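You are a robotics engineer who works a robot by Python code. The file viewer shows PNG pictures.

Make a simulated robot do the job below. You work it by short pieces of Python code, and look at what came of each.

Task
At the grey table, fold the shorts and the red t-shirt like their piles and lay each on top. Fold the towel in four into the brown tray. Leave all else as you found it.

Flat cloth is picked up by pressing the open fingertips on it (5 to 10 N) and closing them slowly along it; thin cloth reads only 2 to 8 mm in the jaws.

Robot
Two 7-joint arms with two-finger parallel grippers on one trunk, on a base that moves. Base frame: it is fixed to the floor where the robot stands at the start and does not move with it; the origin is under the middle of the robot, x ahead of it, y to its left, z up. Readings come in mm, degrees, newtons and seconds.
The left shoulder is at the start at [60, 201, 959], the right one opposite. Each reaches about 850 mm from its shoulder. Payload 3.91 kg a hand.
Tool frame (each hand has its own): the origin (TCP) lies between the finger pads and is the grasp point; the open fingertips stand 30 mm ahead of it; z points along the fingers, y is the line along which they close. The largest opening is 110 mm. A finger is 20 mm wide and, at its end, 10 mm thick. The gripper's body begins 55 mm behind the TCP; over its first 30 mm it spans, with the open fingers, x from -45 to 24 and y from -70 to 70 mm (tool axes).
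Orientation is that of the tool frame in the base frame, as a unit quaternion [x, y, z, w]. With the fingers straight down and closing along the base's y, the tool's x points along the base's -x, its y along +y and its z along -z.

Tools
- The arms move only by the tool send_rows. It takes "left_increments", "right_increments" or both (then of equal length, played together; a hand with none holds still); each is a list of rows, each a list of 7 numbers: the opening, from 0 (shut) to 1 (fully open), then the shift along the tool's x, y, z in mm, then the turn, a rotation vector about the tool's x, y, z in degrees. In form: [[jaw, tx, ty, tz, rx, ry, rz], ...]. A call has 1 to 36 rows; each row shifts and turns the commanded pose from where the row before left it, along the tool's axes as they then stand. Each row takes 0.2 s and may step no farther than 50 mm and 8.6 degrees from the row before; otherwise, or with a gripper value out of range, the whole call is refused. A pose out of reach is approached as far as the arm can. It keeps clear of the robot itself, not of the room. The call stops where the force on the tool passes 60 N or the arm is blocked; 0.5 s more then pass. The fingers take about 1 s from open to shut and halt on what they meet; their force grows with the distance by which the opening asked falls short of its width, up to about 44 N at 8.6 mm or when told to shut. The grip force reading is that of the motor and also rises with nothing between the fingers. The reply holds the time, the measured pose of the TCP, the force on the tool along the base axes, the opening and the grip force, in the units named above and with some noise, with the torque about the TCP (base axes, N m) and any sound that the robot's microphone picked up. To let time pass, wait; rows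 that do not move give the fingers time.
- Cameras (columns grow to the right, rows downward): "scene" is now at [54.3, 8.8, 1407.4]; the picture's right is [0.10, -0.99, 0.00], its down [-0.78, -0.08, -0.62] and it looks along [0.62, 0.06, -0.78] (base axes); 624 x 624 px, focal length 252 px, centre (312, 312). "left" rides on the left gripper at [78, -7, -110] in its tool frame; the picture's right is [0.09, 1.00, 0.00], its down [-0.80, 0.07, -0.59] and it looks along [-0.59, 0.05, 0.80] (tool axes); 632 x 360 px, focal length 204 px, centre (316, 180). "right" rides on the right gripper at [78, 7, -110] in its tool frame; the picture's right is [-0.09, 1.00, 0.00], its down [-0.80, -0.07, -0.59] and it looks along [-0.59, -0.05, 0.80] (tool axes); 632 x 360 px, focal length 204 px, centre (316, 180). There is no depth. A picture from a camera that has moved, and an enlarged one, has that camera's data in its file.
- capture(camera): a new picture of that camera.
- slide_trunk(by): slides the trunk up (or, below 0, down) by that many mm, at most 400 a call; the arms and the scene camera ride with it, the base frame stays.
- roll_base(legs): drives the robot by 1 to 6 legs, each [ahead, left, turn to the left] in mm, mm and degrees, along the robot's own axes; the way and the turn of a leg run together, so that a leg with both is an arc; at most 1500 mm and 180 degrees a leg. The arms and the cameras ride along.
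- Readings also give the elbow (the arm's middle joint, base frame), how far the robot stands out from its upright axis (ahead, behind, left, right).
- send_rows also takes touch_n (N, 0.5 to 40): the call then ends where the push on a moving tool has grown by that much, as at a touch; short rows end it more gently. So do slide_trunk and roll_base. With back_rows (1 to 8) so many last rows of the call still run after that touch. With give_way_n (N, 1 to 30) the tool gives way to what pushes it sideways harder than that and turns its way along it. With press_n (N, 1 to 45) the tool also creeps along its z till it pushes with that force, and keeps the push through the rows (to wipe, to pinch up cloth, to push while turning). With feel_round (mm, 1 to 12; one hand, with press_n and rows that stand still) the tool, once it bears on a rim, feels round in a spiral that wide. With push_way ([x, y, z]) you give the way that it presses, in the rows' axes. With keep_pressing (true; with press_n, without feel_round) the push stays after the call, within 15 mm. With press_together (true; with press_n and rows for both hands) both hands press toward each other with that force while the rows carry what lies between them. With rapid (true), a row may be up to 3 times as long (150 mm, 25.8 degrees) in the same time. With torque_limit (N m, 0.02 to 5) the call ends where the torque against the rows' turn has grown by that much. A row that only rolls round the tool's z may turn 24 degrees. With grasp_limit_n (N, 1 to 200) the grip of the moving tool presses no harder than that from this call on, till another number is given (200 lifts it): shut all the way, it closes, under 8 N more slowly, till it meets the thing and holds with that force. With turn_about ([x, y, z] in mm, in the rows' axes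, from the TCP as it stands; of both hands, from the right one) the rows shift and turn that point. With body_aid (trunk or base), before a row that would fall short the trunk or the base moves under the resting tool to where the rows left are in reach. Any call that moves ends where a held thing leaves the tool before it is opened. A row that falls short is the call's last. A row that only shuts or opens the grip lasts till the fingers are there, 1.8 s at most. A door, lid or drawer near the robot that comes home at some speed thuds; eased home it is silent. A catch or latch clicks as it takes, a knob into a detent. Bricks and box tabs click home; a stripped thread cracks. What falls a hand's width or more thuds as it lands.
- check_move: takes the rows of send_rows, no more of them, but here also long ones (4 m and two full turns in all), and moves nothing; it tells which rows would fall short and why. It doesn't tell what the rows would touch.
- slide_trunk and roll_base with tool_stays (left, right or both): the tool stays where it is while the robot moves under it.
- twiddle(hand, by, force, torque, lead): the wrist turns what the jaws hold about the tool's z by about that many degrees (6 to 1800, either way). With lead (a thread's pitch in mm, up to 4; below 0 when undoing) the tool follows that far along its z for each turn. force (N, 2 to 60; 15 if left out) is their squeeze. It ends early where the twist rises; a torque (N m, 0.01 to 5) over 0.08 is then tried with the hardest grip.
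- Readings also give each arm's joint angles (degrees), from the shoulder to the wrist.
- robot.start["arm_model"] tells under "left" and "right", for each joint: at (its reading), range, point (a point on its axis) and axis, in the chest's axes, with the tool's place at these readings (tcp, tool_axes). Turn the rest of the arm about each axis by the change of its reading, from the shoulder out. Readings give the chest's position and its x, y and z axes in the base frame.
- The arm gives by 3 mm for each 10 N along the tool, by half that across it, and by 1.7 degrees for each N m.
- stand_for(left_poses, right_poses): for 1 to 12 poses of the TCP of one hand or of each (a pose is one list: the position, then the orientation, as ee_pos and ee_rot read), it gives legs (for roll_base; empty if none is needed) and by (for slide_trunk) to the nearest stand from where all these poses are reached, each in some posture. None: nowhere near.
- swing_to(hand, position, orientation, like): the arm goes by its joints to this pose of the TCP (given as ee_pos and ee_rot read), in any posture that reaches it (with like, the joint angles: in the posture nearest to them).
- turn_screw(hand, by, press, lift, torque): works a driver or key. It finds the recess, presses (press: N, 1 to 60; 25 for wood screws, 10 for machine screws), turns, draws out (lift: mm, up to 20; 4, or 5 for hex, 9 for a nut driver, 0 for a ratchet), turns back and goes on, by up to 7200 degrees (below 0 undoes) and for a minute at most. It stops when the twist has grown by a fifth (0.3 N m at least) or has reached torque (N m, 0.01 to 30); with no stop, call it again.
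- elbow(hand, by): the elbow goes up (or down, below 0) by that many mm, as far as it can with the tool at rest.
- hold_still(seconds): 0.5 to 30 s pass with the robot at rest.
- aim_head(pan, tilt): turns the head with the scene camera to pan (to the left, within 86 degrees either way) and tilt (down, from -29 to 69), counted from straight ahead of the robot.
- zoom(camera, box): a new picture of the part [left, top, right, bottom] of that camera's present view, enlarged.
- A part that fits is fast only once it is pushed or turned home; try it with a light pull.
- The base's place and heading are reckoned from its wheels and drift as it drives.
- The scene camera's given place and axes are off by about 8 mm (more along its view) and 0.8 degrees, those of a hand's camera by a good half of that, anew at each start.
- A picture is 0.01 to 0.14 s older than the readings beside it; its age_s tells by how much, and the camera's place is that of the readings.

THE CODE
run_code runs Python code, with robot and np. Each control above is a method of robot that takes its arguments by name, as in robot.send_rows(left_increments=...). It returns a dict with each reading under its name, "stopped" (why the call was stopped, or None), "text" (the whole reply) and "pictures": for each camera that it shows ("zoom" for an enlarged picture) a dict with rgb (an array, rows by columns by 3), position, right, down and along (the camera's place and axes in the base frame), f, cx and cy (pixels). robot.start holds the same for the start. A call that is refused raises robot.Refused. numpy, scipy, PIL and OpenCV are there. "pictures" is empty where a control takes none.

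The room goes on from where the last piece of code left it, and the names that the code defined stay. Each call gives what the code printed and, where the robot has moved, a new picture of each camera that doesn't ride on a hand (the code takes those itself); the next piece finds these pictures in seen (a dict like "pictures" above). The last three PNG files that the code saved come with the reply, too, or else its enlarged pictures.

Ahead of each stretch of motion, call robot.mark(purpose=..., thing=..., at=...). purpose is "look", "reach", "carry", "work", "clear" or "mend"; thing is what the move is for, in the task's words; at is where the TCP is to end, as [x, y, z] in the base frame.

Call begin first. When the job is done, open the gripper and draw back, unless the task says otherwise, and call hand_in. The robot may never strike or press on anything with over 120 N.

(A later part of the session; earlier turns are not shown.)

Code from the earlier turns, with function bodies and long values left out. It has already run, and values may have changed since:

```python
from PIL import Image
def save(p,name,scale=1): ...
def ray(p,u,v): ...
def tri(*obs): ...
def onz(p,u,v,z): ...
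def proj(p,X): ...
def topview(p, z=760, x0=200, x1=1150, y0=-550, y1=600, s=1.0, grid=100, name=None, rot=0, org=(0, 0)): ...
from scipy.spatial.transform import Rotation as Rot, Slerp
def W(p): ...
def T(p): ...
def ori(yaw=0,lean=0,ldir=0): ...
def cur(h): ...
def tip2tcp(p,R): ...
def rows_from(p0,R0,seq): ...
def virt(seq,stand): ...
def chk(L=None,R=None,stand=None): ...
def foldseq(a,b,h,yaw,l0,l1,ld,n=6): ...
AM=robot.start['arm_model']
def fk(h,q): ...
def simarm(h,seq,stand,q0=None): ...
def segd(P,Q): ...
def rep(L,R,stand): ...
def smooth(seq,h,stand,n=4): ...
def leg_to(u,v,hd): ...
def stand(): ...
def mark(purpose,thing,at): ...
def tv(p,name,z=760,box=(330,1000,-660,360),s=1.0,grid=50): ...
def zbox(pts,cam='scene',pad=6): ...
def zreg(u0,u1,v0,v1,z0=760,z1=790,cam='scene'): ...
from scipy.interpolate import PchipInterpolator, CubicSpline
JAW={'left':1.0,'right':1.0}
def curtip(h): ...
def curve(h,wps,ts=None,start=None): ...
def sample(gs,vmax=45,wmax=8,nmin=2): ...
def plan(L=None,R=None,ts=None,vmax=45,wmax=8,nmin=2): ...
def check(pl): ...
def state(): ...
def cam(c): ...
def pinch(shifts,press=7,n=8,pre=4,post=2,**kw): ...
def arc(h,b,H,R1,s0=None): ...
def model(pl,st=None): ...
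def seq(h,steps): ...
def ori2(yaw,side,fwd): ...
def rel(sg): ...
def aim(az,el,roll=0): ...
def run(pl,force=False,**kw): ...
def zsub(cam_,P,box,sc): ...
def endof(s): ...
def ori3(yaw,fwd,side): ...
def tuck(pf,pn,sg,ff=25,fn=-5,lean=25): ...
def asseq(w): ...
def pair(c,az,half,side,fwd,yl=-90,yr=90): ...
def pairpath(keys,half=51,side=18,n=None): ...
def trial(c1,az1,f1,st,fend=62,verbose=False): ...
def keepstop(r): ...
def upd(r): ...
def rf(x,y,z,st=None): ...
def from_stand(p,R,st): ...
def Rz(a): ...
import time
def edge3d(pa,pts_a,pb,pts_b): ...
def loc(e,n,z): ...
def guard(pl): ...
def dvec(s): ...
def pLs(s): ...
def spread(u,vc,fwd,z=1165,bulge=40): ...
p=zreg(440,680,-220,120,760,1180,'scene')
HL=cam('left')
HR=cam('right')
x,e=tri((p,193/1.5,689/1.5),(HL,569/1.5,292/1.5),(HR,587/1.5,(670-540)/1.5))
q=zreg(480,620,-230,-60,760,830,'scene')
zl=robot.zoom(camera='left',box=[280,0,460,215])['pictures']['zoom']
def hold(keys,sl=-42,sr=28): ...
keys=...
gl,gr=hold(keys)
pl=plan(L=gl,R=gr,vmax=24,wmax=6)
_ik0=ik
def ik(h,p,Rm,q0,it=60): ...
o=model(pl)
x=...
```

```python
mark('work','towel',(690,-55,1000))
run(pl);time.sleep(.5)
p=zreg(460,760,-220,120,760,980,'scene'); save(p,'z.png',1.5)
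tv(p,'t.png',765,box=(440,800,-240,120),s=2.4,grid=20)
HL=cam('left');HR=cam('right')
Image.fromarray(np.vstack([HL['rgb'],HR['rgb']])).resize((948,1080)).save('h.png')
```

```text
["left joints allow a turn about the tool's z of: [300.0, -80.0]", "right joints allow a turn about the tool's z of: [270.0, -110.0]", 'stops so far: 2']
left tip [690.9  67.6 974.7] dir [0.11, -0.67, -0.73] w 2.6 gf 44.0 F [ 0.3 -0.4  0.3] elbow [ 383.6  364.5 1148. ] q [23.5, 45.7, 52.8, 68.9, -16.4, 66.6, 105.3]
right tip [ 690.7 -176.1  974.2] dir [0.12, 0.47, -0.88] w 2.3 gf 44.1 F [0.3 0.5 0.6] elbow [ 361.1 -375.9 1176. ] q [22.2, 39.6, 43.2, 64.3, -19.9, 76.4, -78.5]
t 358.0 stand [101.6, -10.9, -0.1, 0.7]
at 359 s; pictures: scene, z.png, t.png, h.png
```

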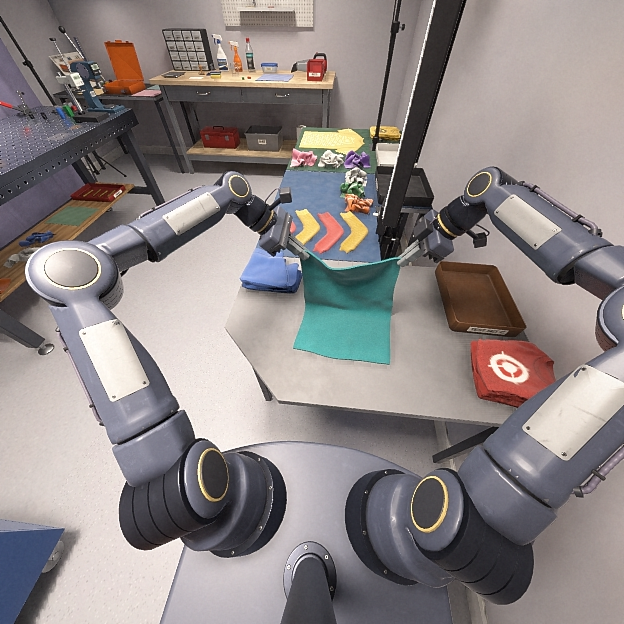

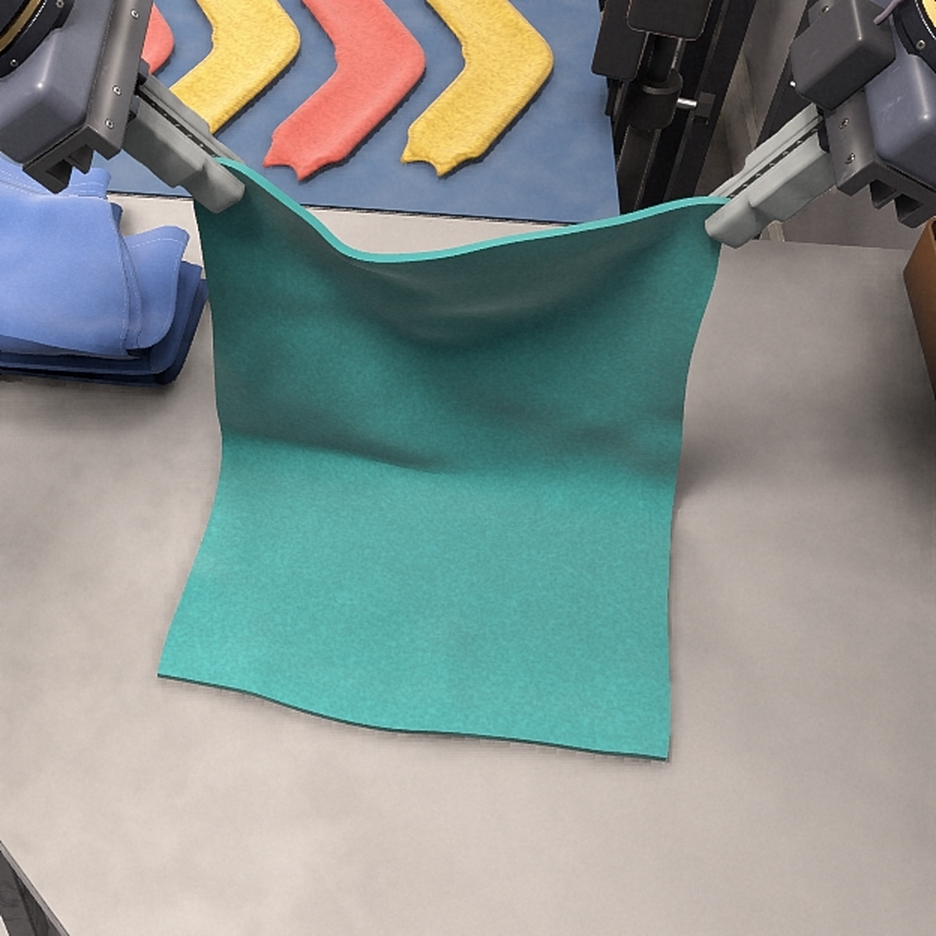

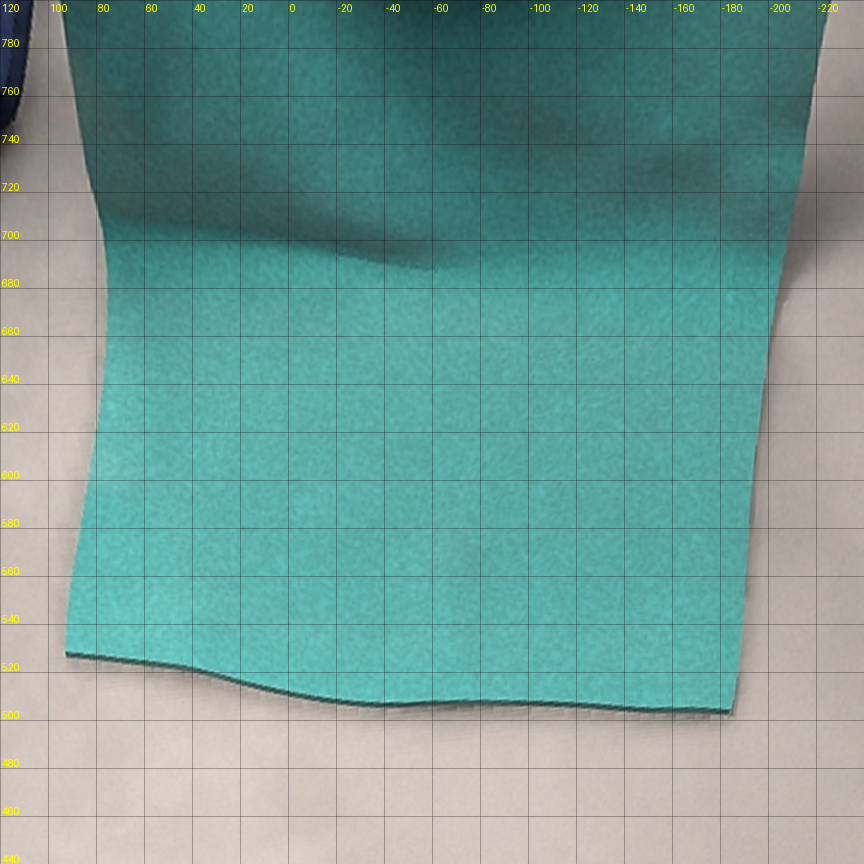

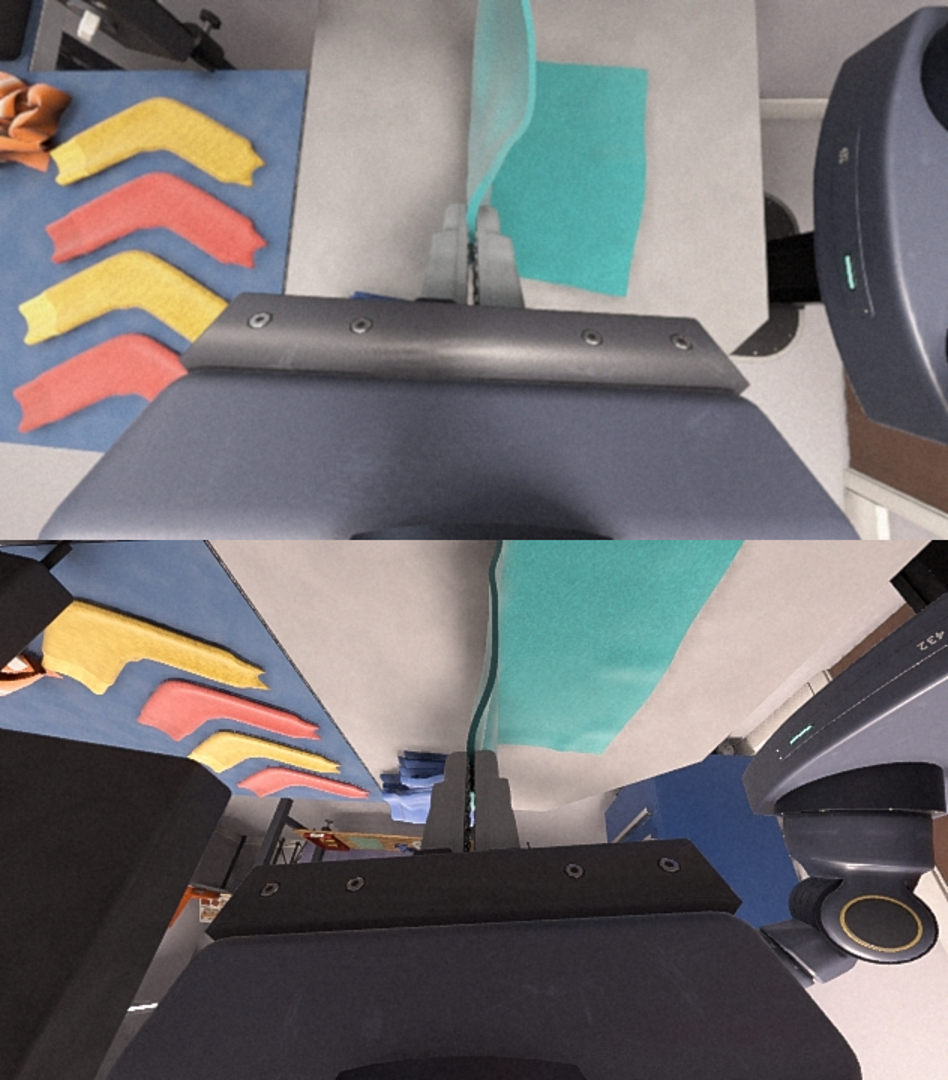

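```python
Lw=[((716,70,945),ori2(90,-42,12),0),((668,72,905),ori2(90,-40,26),0),((598,73,842),ori2(90,-38,37),0),((564,74,802),ori2(90,-36,40),0),((552,74,788),ori2(90,-36,40),0)]
Rw=[((701,-175,951),ori2(90,28,12),0),((646,-174,909),ori2(90,28,28),0),((572,-174,843),ori2(90,27,41),0),((537,-174,802),ori2(90,26,45),0),((524,-174,788),ori2(90,26,45),0)]
pl=plan(L=Lw,R=Rw,ts=[.16,.4,.74,.93,1],vmax=22,wmax=6);print(len(pl['left']),check(pl));o=model(pl)
mark('work','towel',(535,-50,805))
run(pl);time.sleep(.3)
p=zreg(460,760,-220,120,760,820,'scene'); save(p,'z.png',1.5)
tv(p,'t.png',768,box=(440,800,-240,120),s=2.4,grid=20)
HL=cam('left');HR=cam('right')
Image.fromarray(np.vstack([HL['rgb'],HR['rgb']])).resize((948,1080)).save('h.png')
```

```text
15 every row is in reach
left ikerr 0 min elbow v 341 min wrist v 212 q end [ 45.7  44.2  46.6 130.8  11.2 -12.5  42.8]
right ikerr 0 min elbow v -443 min wrist v -286 q end [ 23.9  26.4   7.2 139.7 -44.2 -28.5 -80.1]
["left joints allow a turn about the tool's z of: [360.0, -220.0]", "right joints allow a turn about the tool's z of: [360.0, -160.0]", 'stops so far: 2']
left tip [551.   74.1 789. ] dir [0.51, -0.59, -0.63] w 2.6 gf 43.8 F [ 1.1 -0.5  0.3] elbow [ 333.1  386.4 1178. ] q [31.9, 36.7, 30.6, 131.4, -31.9, -14.6, 92.4]
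right tip [ 522.8 -173.4  788.7] dir [0.63, 0.44, -0.64] w 2.3 gf 43.9 F [0.9 1.  0.6] elbow [ 273.  -428.4 1193. ] q [48.5, 29.6, 34.2, 140.3, -26.0, -20.8, -103.9]
t 362.0 stand [101.6, -10.9, -0.1, 0.9]
at 362 s; pictures: scene, z.png, t.png, h.png
```

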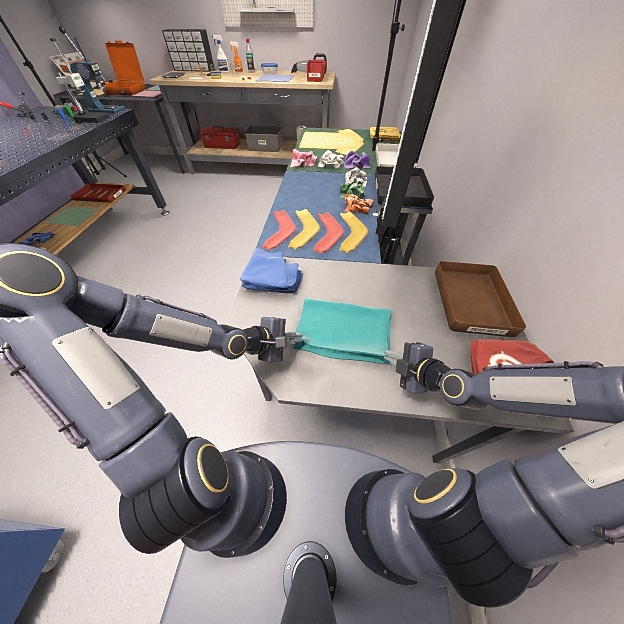

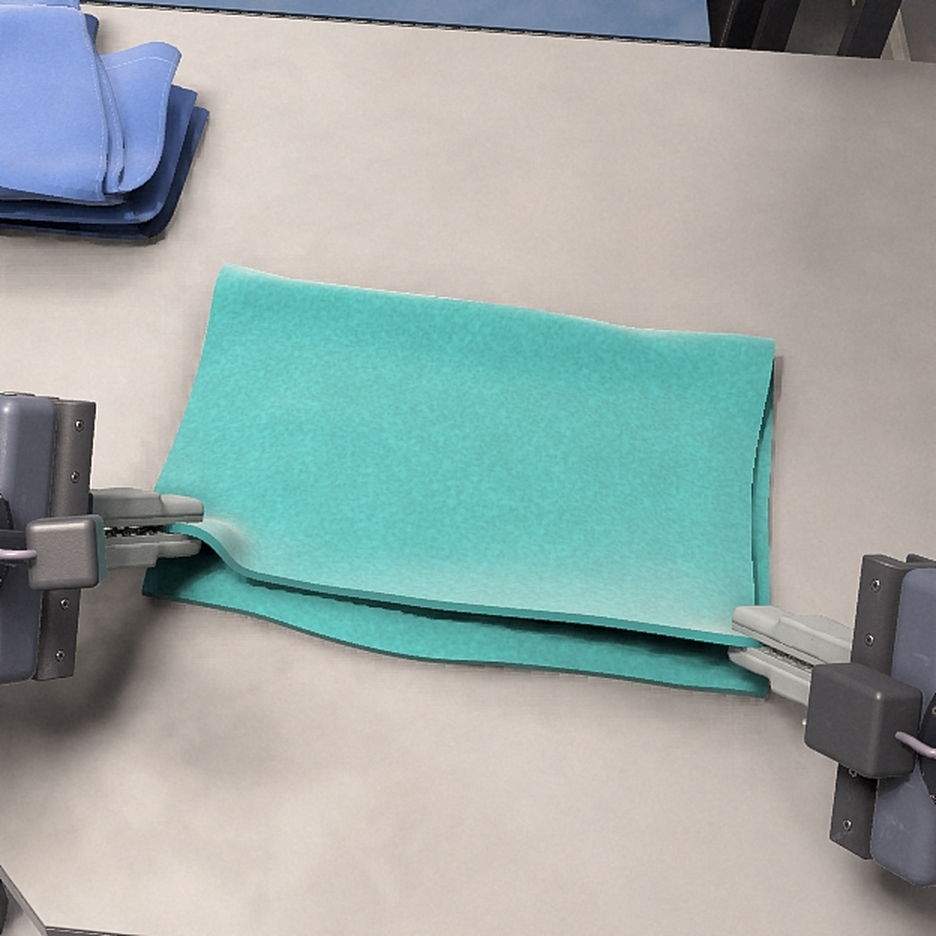

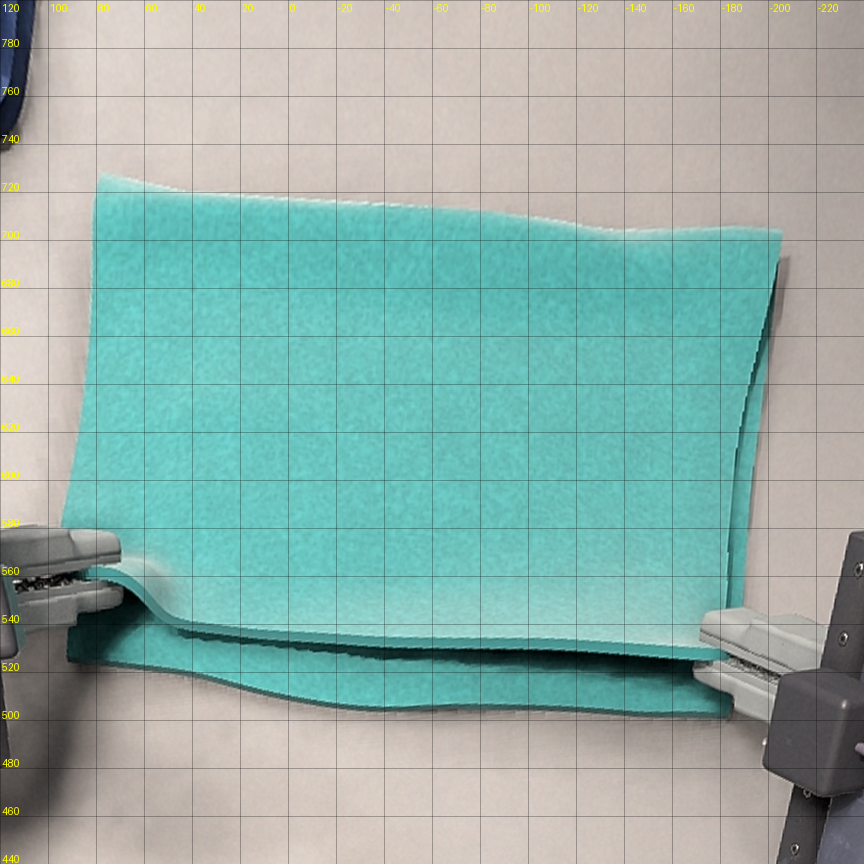

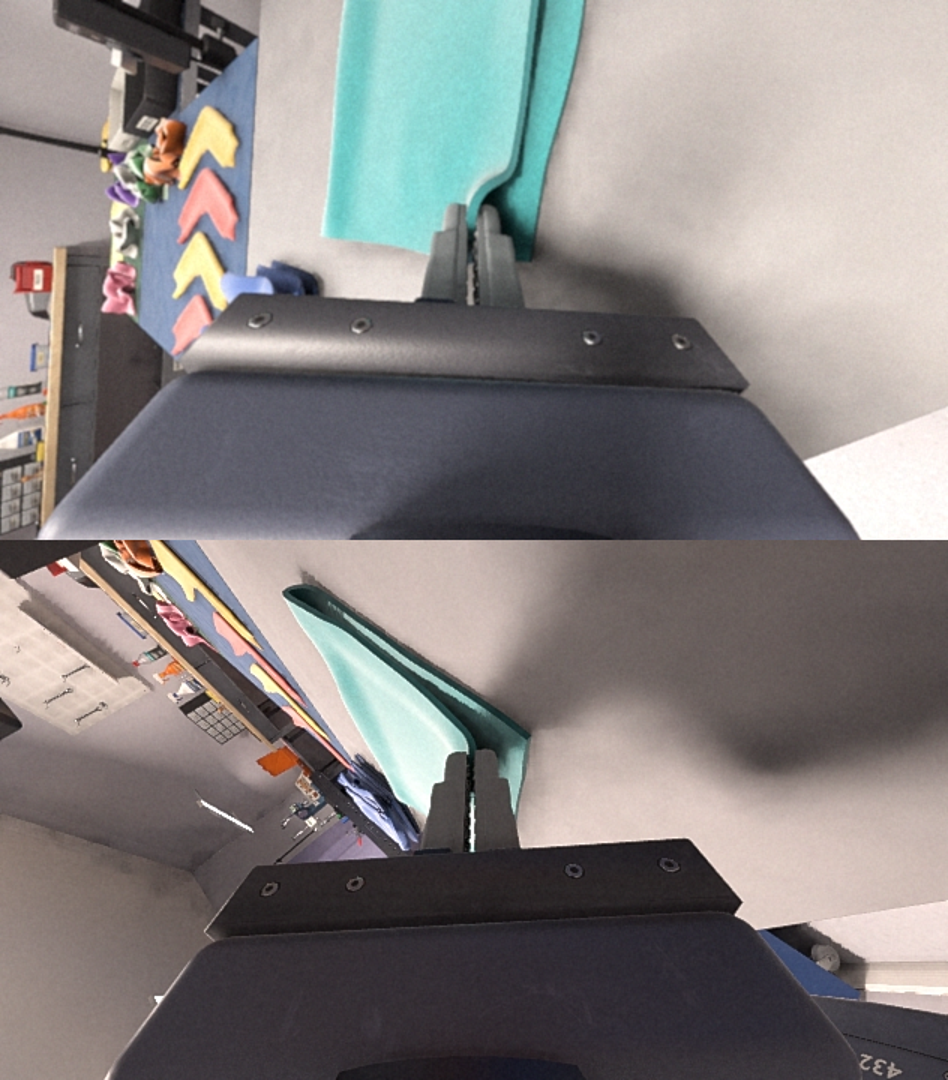

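```python
TRY=zreg(620,930,-610,-360,760,815,'scene');save(TRY,'z.png',1.5)
tv(TRY,'t.png',810,box=(600,960,-640,-340),s=2.6,grid=20)
tv(TRY,'t2.png',763,box=(600,960,-640,-340),s=2.6,grid=20)
```

```text
at 362 s; pictures: z.png, t.png, t2.png
```

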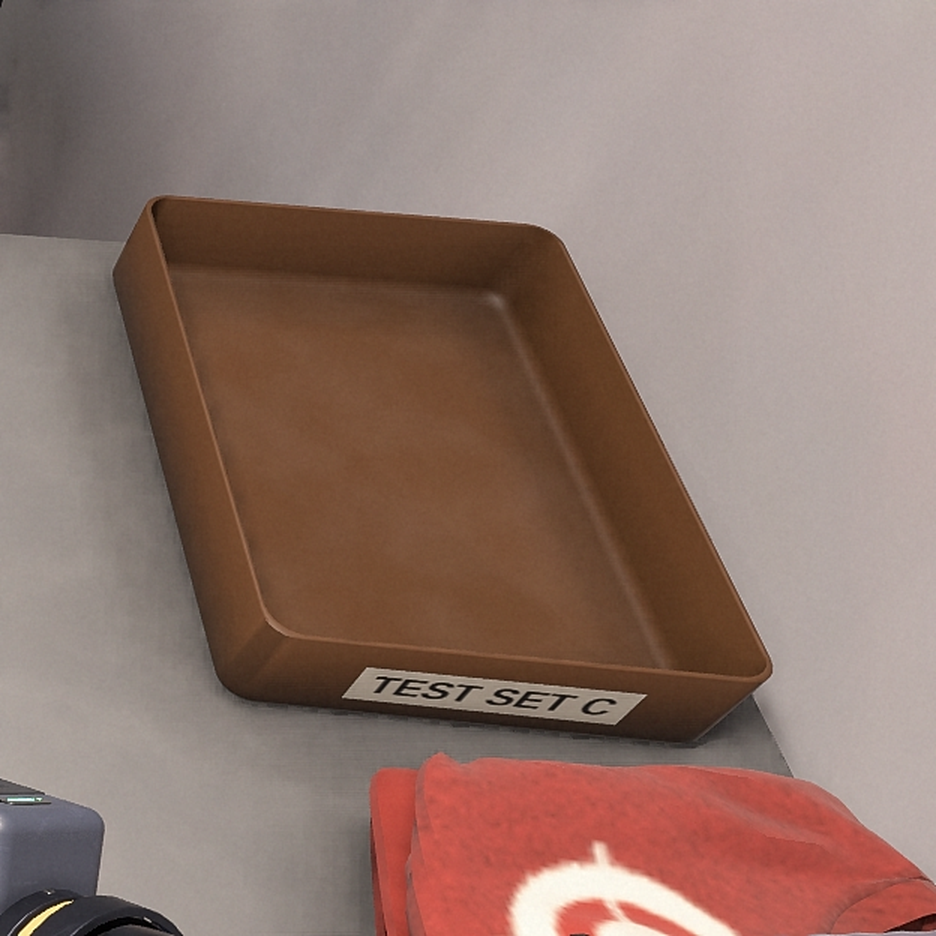

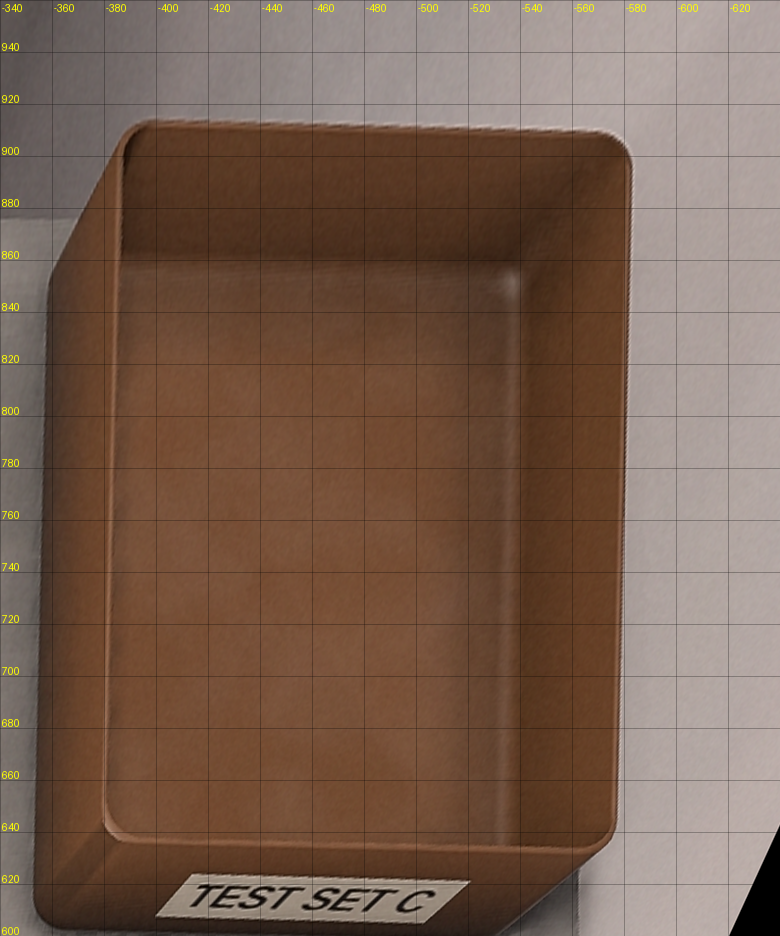

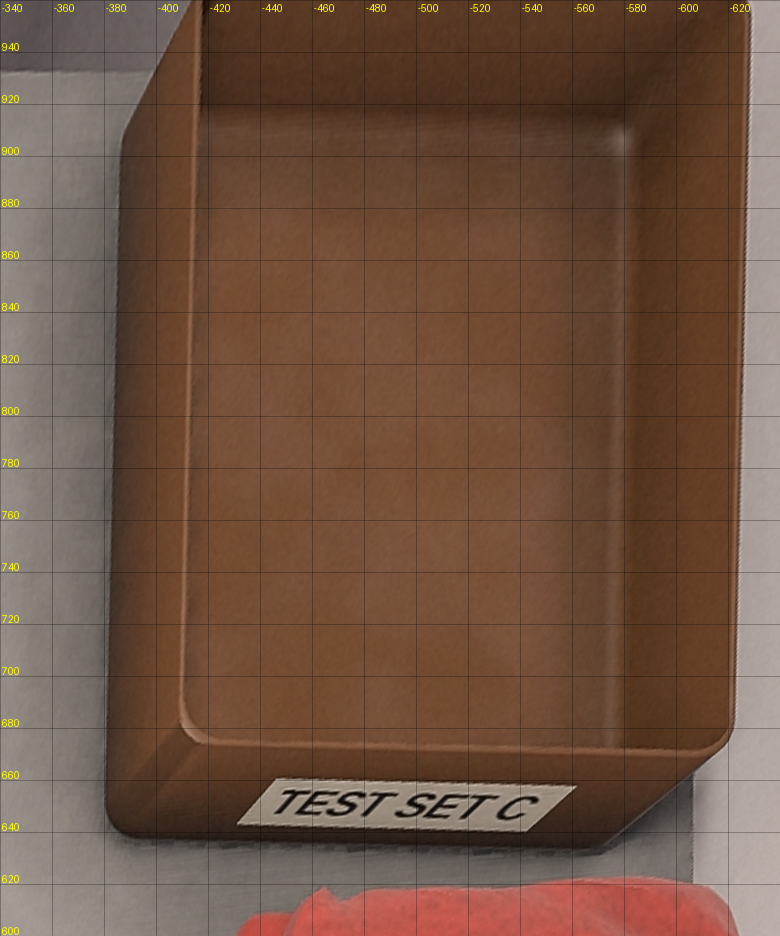

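```python
(tl,Rl),(tr,Rr)=curtip('left'),curtip('right')
zl_,zr_=Rl.apply([0,0,1]),Rr.apply([0,0,1])
sL=seq('left',[((-4,0,-2),None,0),((-3,0,-3),None,0),((0,0,0),None,14),(-zl_*10+[0,3,0],None,16),(-zl_*18+[0,5,0],None,20)])
sR=seq('right',[((-3,0,-2),None,0),((-3,0,-3),None,0),((0,0,0),None,14),(-zr_*10+[0,-3,0],None,16),(-zr_*18+[0,-5,0],None,20)])
eL,eR=endof(sL),endof(sR)
yw=-4.8
RL2=Rz(yw)*ori(0,2,180);RR2=Rz(yw)*ori(0,28,0)
pL2=np.array([690,-61,835.]);pR2=np.array([590,-52.5,835.])
slL=Slerp([0,1],Rot.concatenate([Rl,RL2]));slR=Slerp([0,1],Rot.concatenate([Rr,RR2]))
Lw=[(eL[0]+[5,10,45],slL(.2),35),((650,20,860),slL(.65),60),(pL2,RL2,72)]
Rw=[(eR[0]+[0,-5,40],slR(.2),35),((535,-120,850),slR(.65),60),(pR2,RR2,72)]
ts=[.2,.65,1]
b=sample([curve('left',Lw,ts,start=eL),curve('right',Rw,ts,start=eR)],40,8.2,2)
pl={'left':sL+b[0],'right':sR+b[1]}
print(len(pl['left']),check(pl));o=model(pl);guard(pl)
print([round(segd(x[2],y[2])) for x,y in zip(o['left'],o['right'])])
for x,y in list(zip(o['left'],o['right']))[::3]: print(x[0].round(0),y[0].round(0),y[2][1].round(0))
```

```text
19 every row is in reach
left ikerr 0 min elbow v 77 min wrist v -62 q end [-31.9  68.2 -14.3  43.5  -4.1  79.8  22. ]
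right ikerr 0 min elbow v -422 min wrist v -297 q end [-69.7  49.  -53.4 110.3  13.2  21.2  21. ]
[352, 352, 352, 369, 397, 402, 403, 403, 391, 367, 337, 304, 274, 248, 222, 198, 175, 126, 108]
[ 35.  38.  33. 131. -28. -14.  87.] [  44.   29.   29.  140.  -29.  -23. -100.] [ 279. -422. 1197.]
[ 40.  37.  37. 133. -26. -13.  83.] [ 34.  25.  16. 142. -44. -26. -84.] [ 278. -394. 1219.]
[ 52.  28.  52. 129.  -2.   9.  55.] [ 19.  11.   1. 145. -54. -23. -56.] [ 221. -347. 1264.]
[ 23.  25.  29. 113.  -0.  30.  46.] [-33.  10. -37. 146. -19. -18. -51.] [ 208. -298. 1283.]
[-8. 38.  7. 87. -4. 50. 42.] [-66.  25. -53. 138.  21. -10. -45.] [ 216. -198. 1293.]
[-25.  54.  -9.  63.  -2.  67.  30.] [-75.  41. -59. 125.  18.   8.  -6.] [ 216.  -98. 1273.]
[-32.  68. -14.  43.  -4.  80.  22.] [-70.  49. -53. 110.  13.  21.  21.] [ 248.  -64. 1250.]
at 362 s; pictures: scene
```

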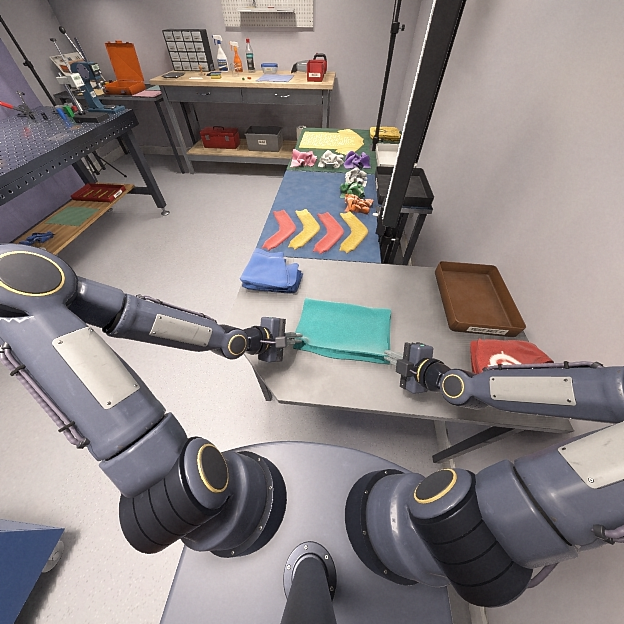

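```python
mark('clear','towel',(540,-50,860))
n1=9
run({h:s[:n1] for h,s in pl.items()})
p=zreg(460,760,-220,120,760,820,'scene'); save(p,'z.png',1.5)
tv(p,'t.png',770,box=(440,800,-240,120),s=2.4,grid=20)
```

```text
["left joints allow a turn about the tool's z of: [280.0, -160.0]", "right joints allow a turn about the tool's z of: [360.0, -110.0]", 'stops so far: 2']
left tip [542.8 104.6 851.2] dir [0.3, -0.55, -0.78] w 38.6 gf 0.0 F [ 0.6 -0.6  0.2] elbow [ 274.7  445.7 1153. ] q [56.6, 37.3, 69.8, 121.1, -44.2, 30.7, 87.6]
right tip [ 500.5 -194.   844.1] dir [0.69, 0.28, -0.67] w 39.4 gf 0.0 F [0.5 0.5 0.7] elbow [ 194.1 -366.5 1258. ] q [54.3, 9.3, 46.6, 146.7, -8.7, -15.8, -79.9]
t 364.6 stand [101.6, -10.9, -0.1, 0.7]
at 365 s; pictures: scene, z.png, t.png
```

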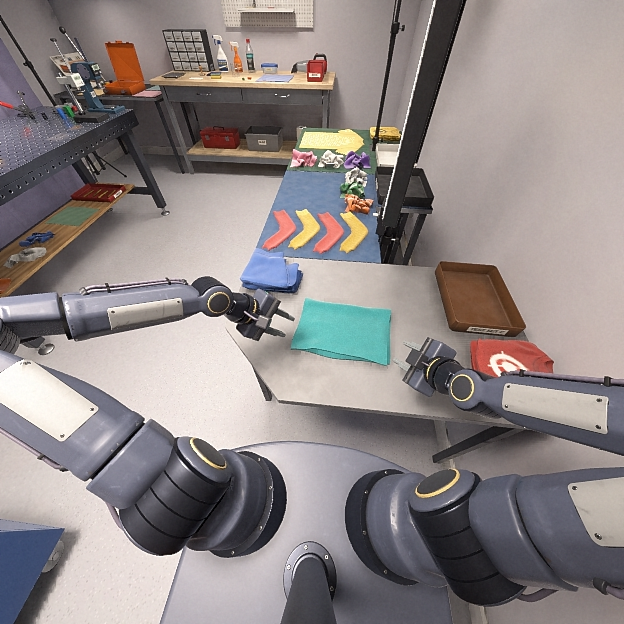

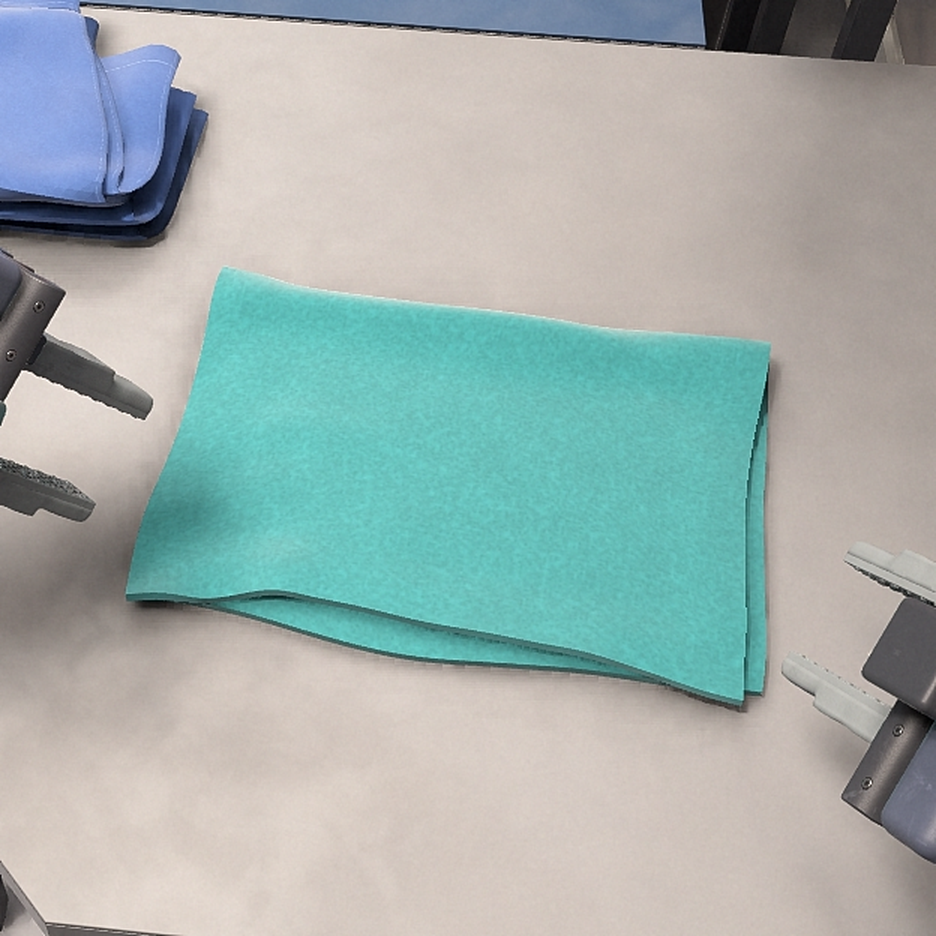

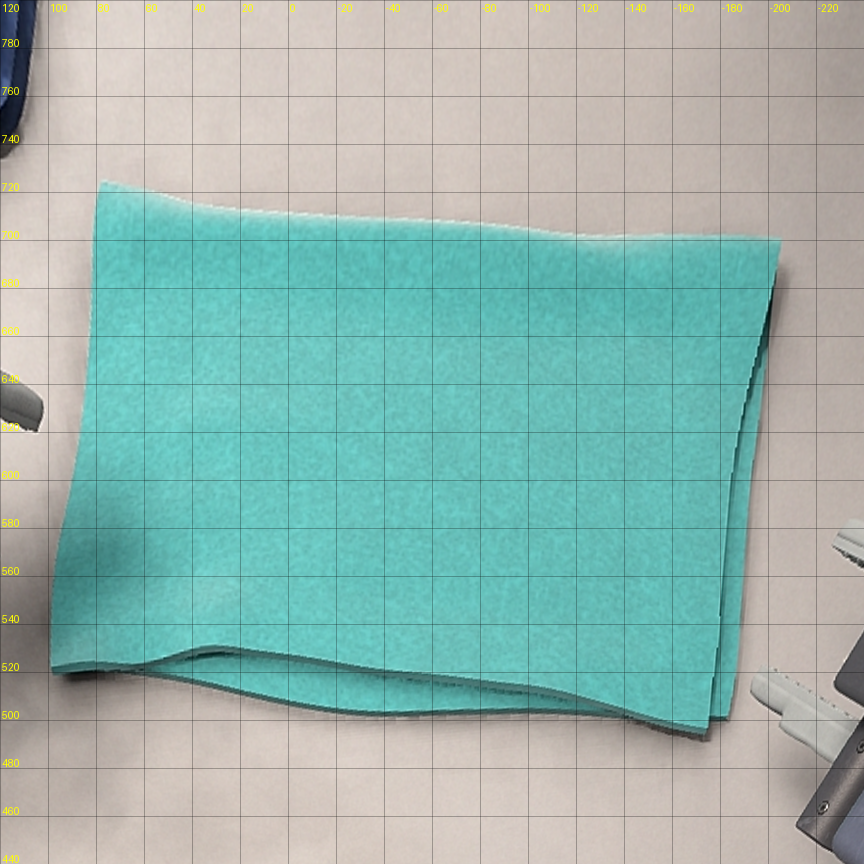

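```python
yw=-5.6
RL2=Rz(yw)*ori(0,2,180);RR2=Rz(yw)*ori(0,28,0)
(tl,Rl),(tr,Rr)=curtip('left'),curtip('right')
slL=Slerp([0,1],Rot.concatenate([Rl,RL2]));slR=Slerp([0,1],Rot.concatenate([Rr,RR2]))
Lw=[((650,10,862),slL(.6),62),((686,-56,826),RL2,70),((686,-60,792),RL2,70)]
Rw=[((540,-110,852),slR(.6),62),((584,-52,826),RR2,70),((588,-50,795),RR2,70)]
pl=plan(L=Lw,R=Rw,ts=[.5,.86,1],vmax=36,wmax=8.2);print(len(pl['left']),check(pl));o=model(pl)
mark('reach','towel',(630,-55,795))
run(pl)
save(cam('left'),'l.png',1.5);save(cam('right'),'r.png',1.5)
```

```text
12 every row is in reach
left ikerr 0 min elbow v 98 min wrist v -61 q end [-26.6  69.2  -2.3  48.1 -15.7  74.2  26.3]
right ikerr 0 min elbow v -358 min wrist v -246 q end [-15.9  41.9  16.8 111.7  99.  -43.  -82.2]
["left joints allow a turn about the tool's z of: [210.0, -130.0]", "right joints allow a turn about the tool's z of: [250.0, -90.0]", 'stops so far: 2']
left tip [685.5 -60.4 791. ] dir [-0.04, 0.0, -1.0] w 68.7 gf 0.1 F [-0.  -0.3  0.4] elbow [ 486.3  171.  1053. ] q [-9.1, 76.3, 48.0, 48.8, -62.5, 87.0, 42.4]
right tip [589.2 -51.4 794.5] dir [0.47, -0.05, -0.88] w 70.5 gf 0.0 F [1.1 0.1 0.6] elbow [ 396.1 -272.5 1195. ] q [-5.3, 44.1, 30.2, 112.9, 92.8, -51.0, -80.1]
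t 367.6 stand [101.6, -10.9, -0.1, 0.9]
at 368 s; pictures: scene, l.png, r.png
```

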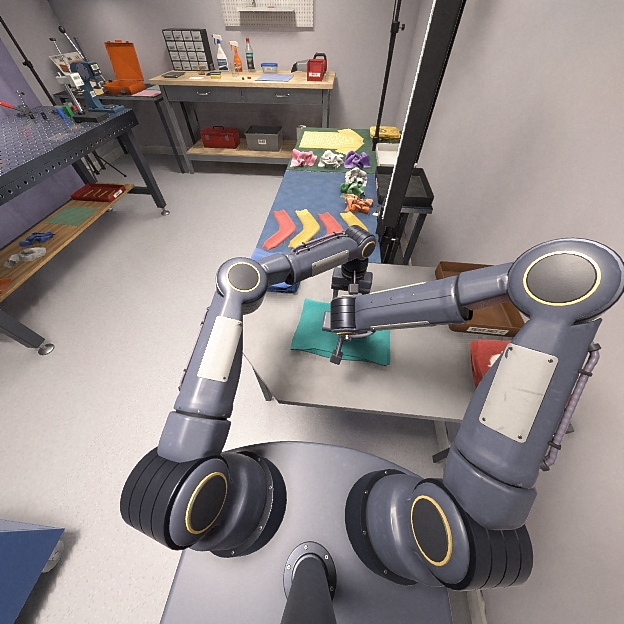

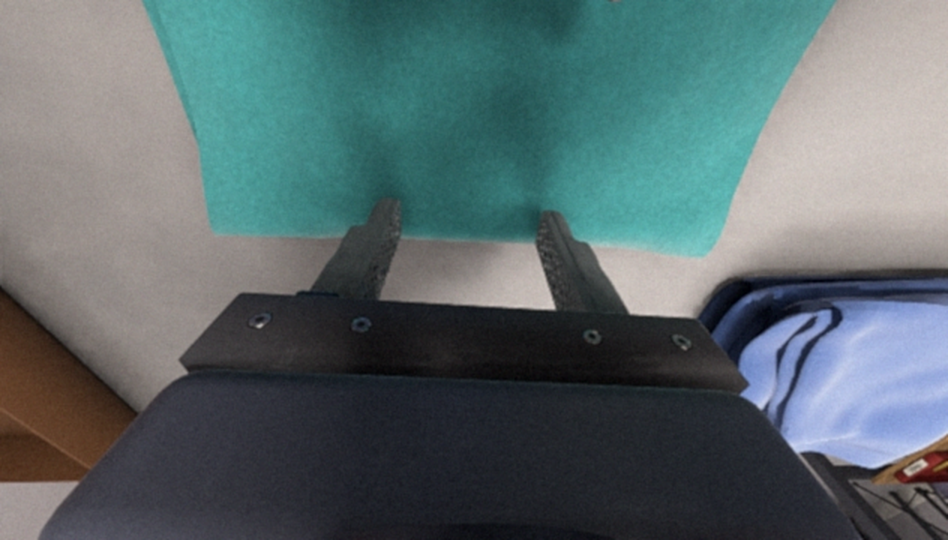

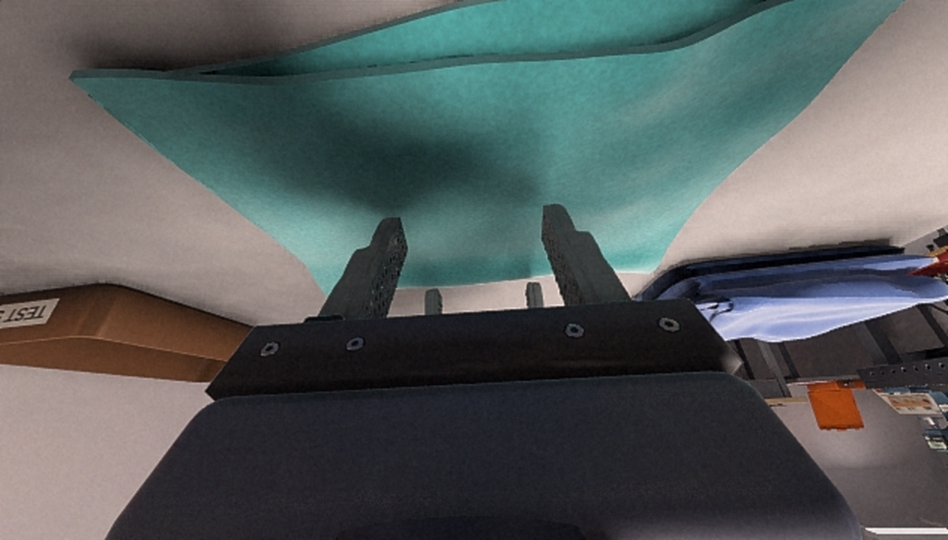

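```python
pl=plan(L=[((686,-60,760),RL2,70)],R=[((588,-50,764),RR2,70)],vmax=5)
r=run(pl,touch_n=4)
def pinch2(hands,ws,press=8,pre=4):
    pl={}
    for h in hands:
        p,R=cur(h);pl[h]=[(p,R,JAW[h])]*pre+[(p,R,w/110) for w in ws]
    return run(pl,force=True,press_n=press)
r=pinch2(('left','right'),[60,49,37,24,0,0,0])
save(cam('left'),'l.png',1.5);save(cam('right'),'r.png',1.5)
p=zreg(460,760,-220,120,760,820,'scene'); save(p,'z.png',1.2)
```

```text
STOPPED stopped in row 8 (left hand): the force on the tool changed by as much as was asked; the commanded pose now lies on the row's line, as far along as the tool got
["left joints allow a turn about the tool's z of: [210.0, -130.0]", "right joints allow a turn about the tool's z of: [250.0, -90.0]", 'stops so far: 2', "stopped in row 8 (left hand): the force on the tool changed by as much as was asked; the commanded pose now lies on the row's line, as far along as the tool got"]
left tip [685.7 -60.2 770.2] dir [-0.03, 0.0, -1.0] w 68.7 gf 0.0 F [-1.3 -0.6  2.1] elbow [ 488.   172.5 1046. ] q [-8.5, 77.4, 46.6, 50.0, -62.7, 84.2, 43.4]
right tip [588.2 -49.7 772.6] dir [0.47, -0.05, -0.88] w 67.6 gf 0.6 F [1.9 0.4 1.9] elbow [ 408.8 -264.6 1185. ] q [-6.0, 47.1, 28.1, 113.3, 88.3, -50.0, -75.9]
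t 369.6 stand [101.6, -10.9, -0.1, 0.8]
["left joints allow a turn about the tool's z of: [210.0, -130.0]", "right joints allow a turn about the tool's z of: [250.0, -90.0]", 'stops so far: 2']
left tip [685.9 -61.  768. ] dir [-0.03, 0.01, -1.0] w 8.7 gf 34.1 F [-0.5 -1.7  6.7] elbow [ 488.6  171.2 1046. ] q [-8.6, 77.5, 46.1, 50.1, -62.6, 83.7, 43.6]
right tip [592.2 -50.5 771.2] dir [0.47, -0.04, -0.88] w 9.3 gf 42.1 F [ 2.7 -0.1  9.5] elbow [ 409.4 -265.9 1183. ] q [-5.7, 47.4, 27.8, 112.7, 88.1, -49.4, -76.4]
t 374.8 stand [101.7, -11.0, -0.1, 0.9]
at 375 s; pictures: scene, l.png, r.png, z.png
```

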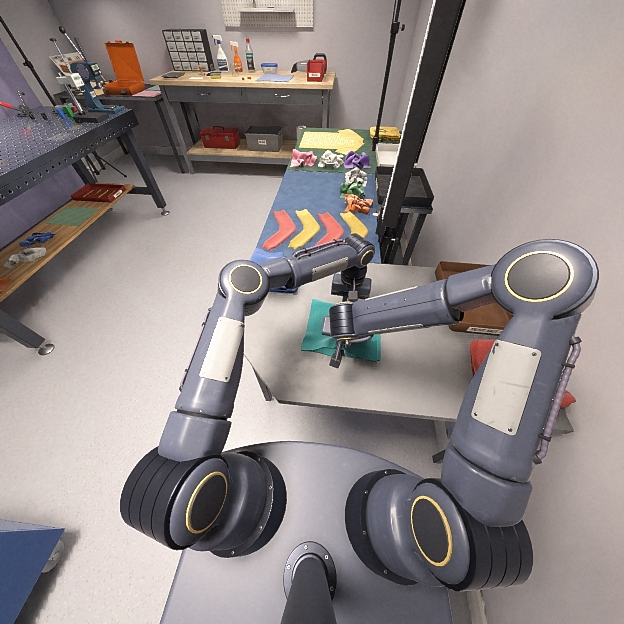

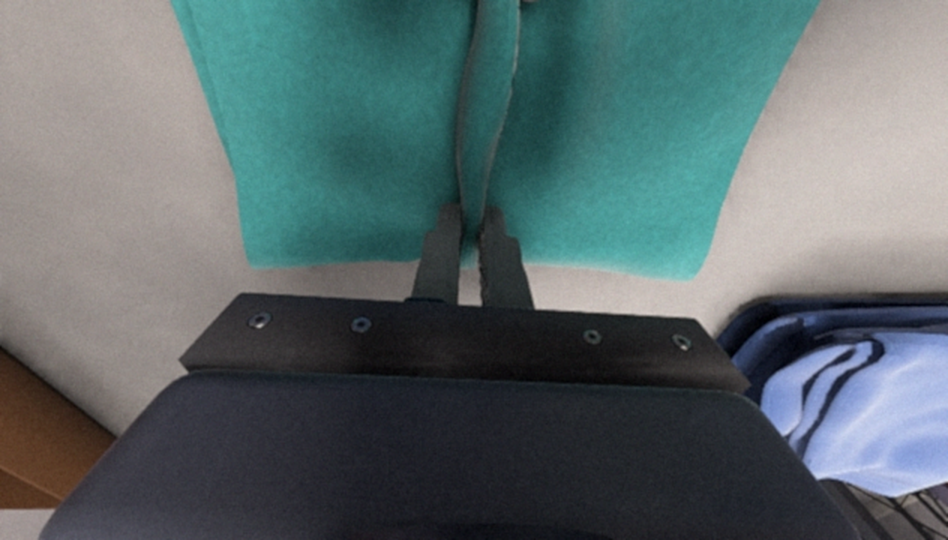

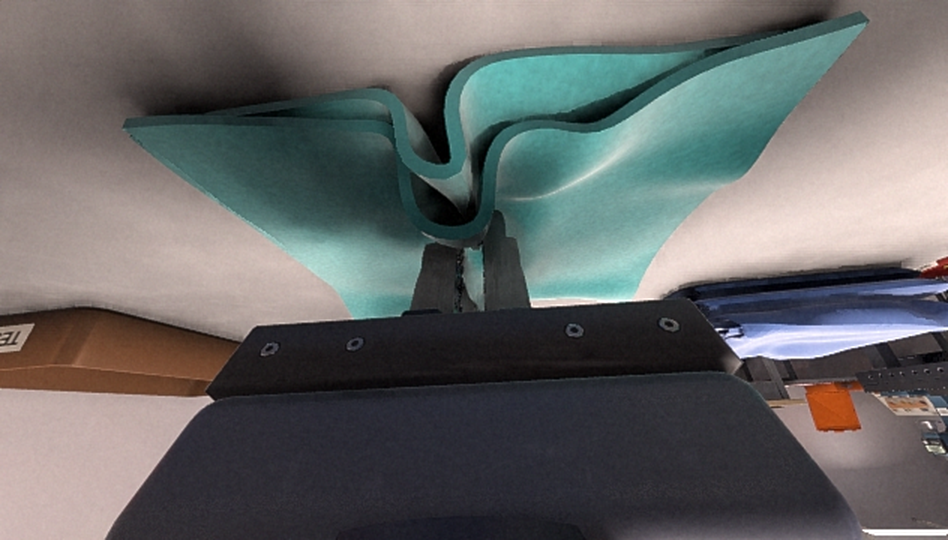

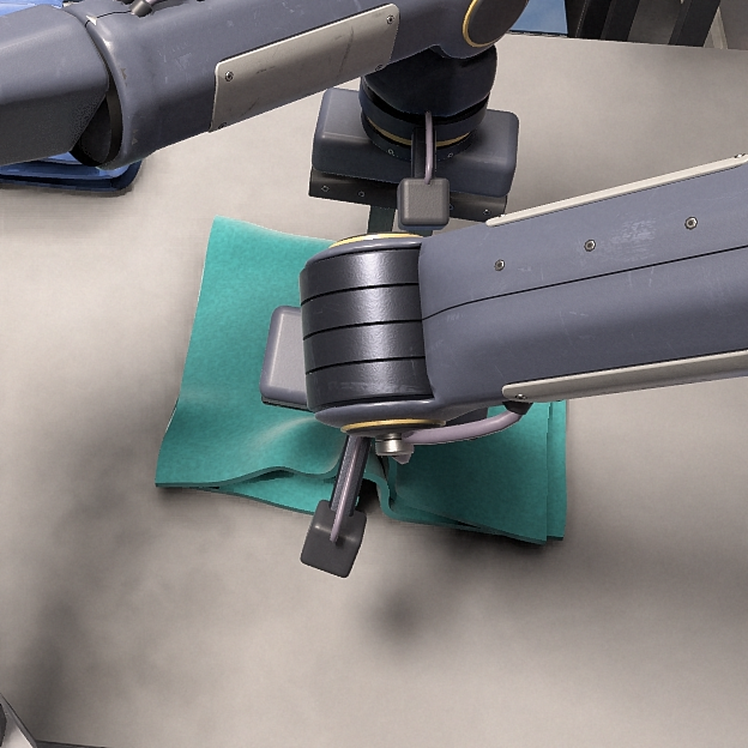

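```python
(tl,Rl),(tr,Rr)=curtip('left'),curtip('right')
dl=np.array([-4,-10,165.])
pl=plan(L=[(tl+[0,0,90],Rl,0),(tl+dl,Rl,0)],R=[(tr+[0,0,90],Rr,0),(tr+dl,Rr,0)],ts=[.55,1],vmax=24);print(len(pl['left']),check(pl));o=model(pl)
mark('work','towel',(630,-65,960))
run(pl)
save(cam('left'),'l.png',1.5);save(cam('right'),'r.png',1.5)
p=zreg(460,760,-180,60,760,940,'scene'); save(p,'z.png',1.2)
```

```text
8 every row is in reach
left ikerr 0 min elbow v 83 min wrist v -73 q end [-32.4  65.3  -5.7  31.6 -11.6  95.   24.7]
right ikerr 0 min elbow v -327 min wrist v -51 q end [   3.5   33.    50.8  104.   111.   -67.  -101.2]
["left joints allow a turn about the tool's z of: [210.0, -140.0]", "right joints allow a turn about the tool's z of: [100.0, -70.0]", 'stops so far: 2']
left tip [682.4 -69.  930.4] dir [-0.03, 0.01, -1.0] w 8.7 gf 34.0 F [-0.7 -0.2 -0.3] elbow [ 460.8  135.9 1108. ] q [-19.3, 69.4, 48.0, 33.2, -58.0, 102.5, 37.1]
right tip [588.4 -59.5 932.5] dir [0.47, -0.04, -0.88] w 8.1 gf 36.4 F [ 1.7 -0.1  0.1] elbow [ 324.3 -302.5 1242. ] q [-3.6, 28.8, 39.9, 104.8, 116.3, -61.6, -103.5]
t 377.0 stand [101.6, -10.9, -0.1, 1.3]
at 379 s; pictures: scene, l.png, r.png, z.png
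```

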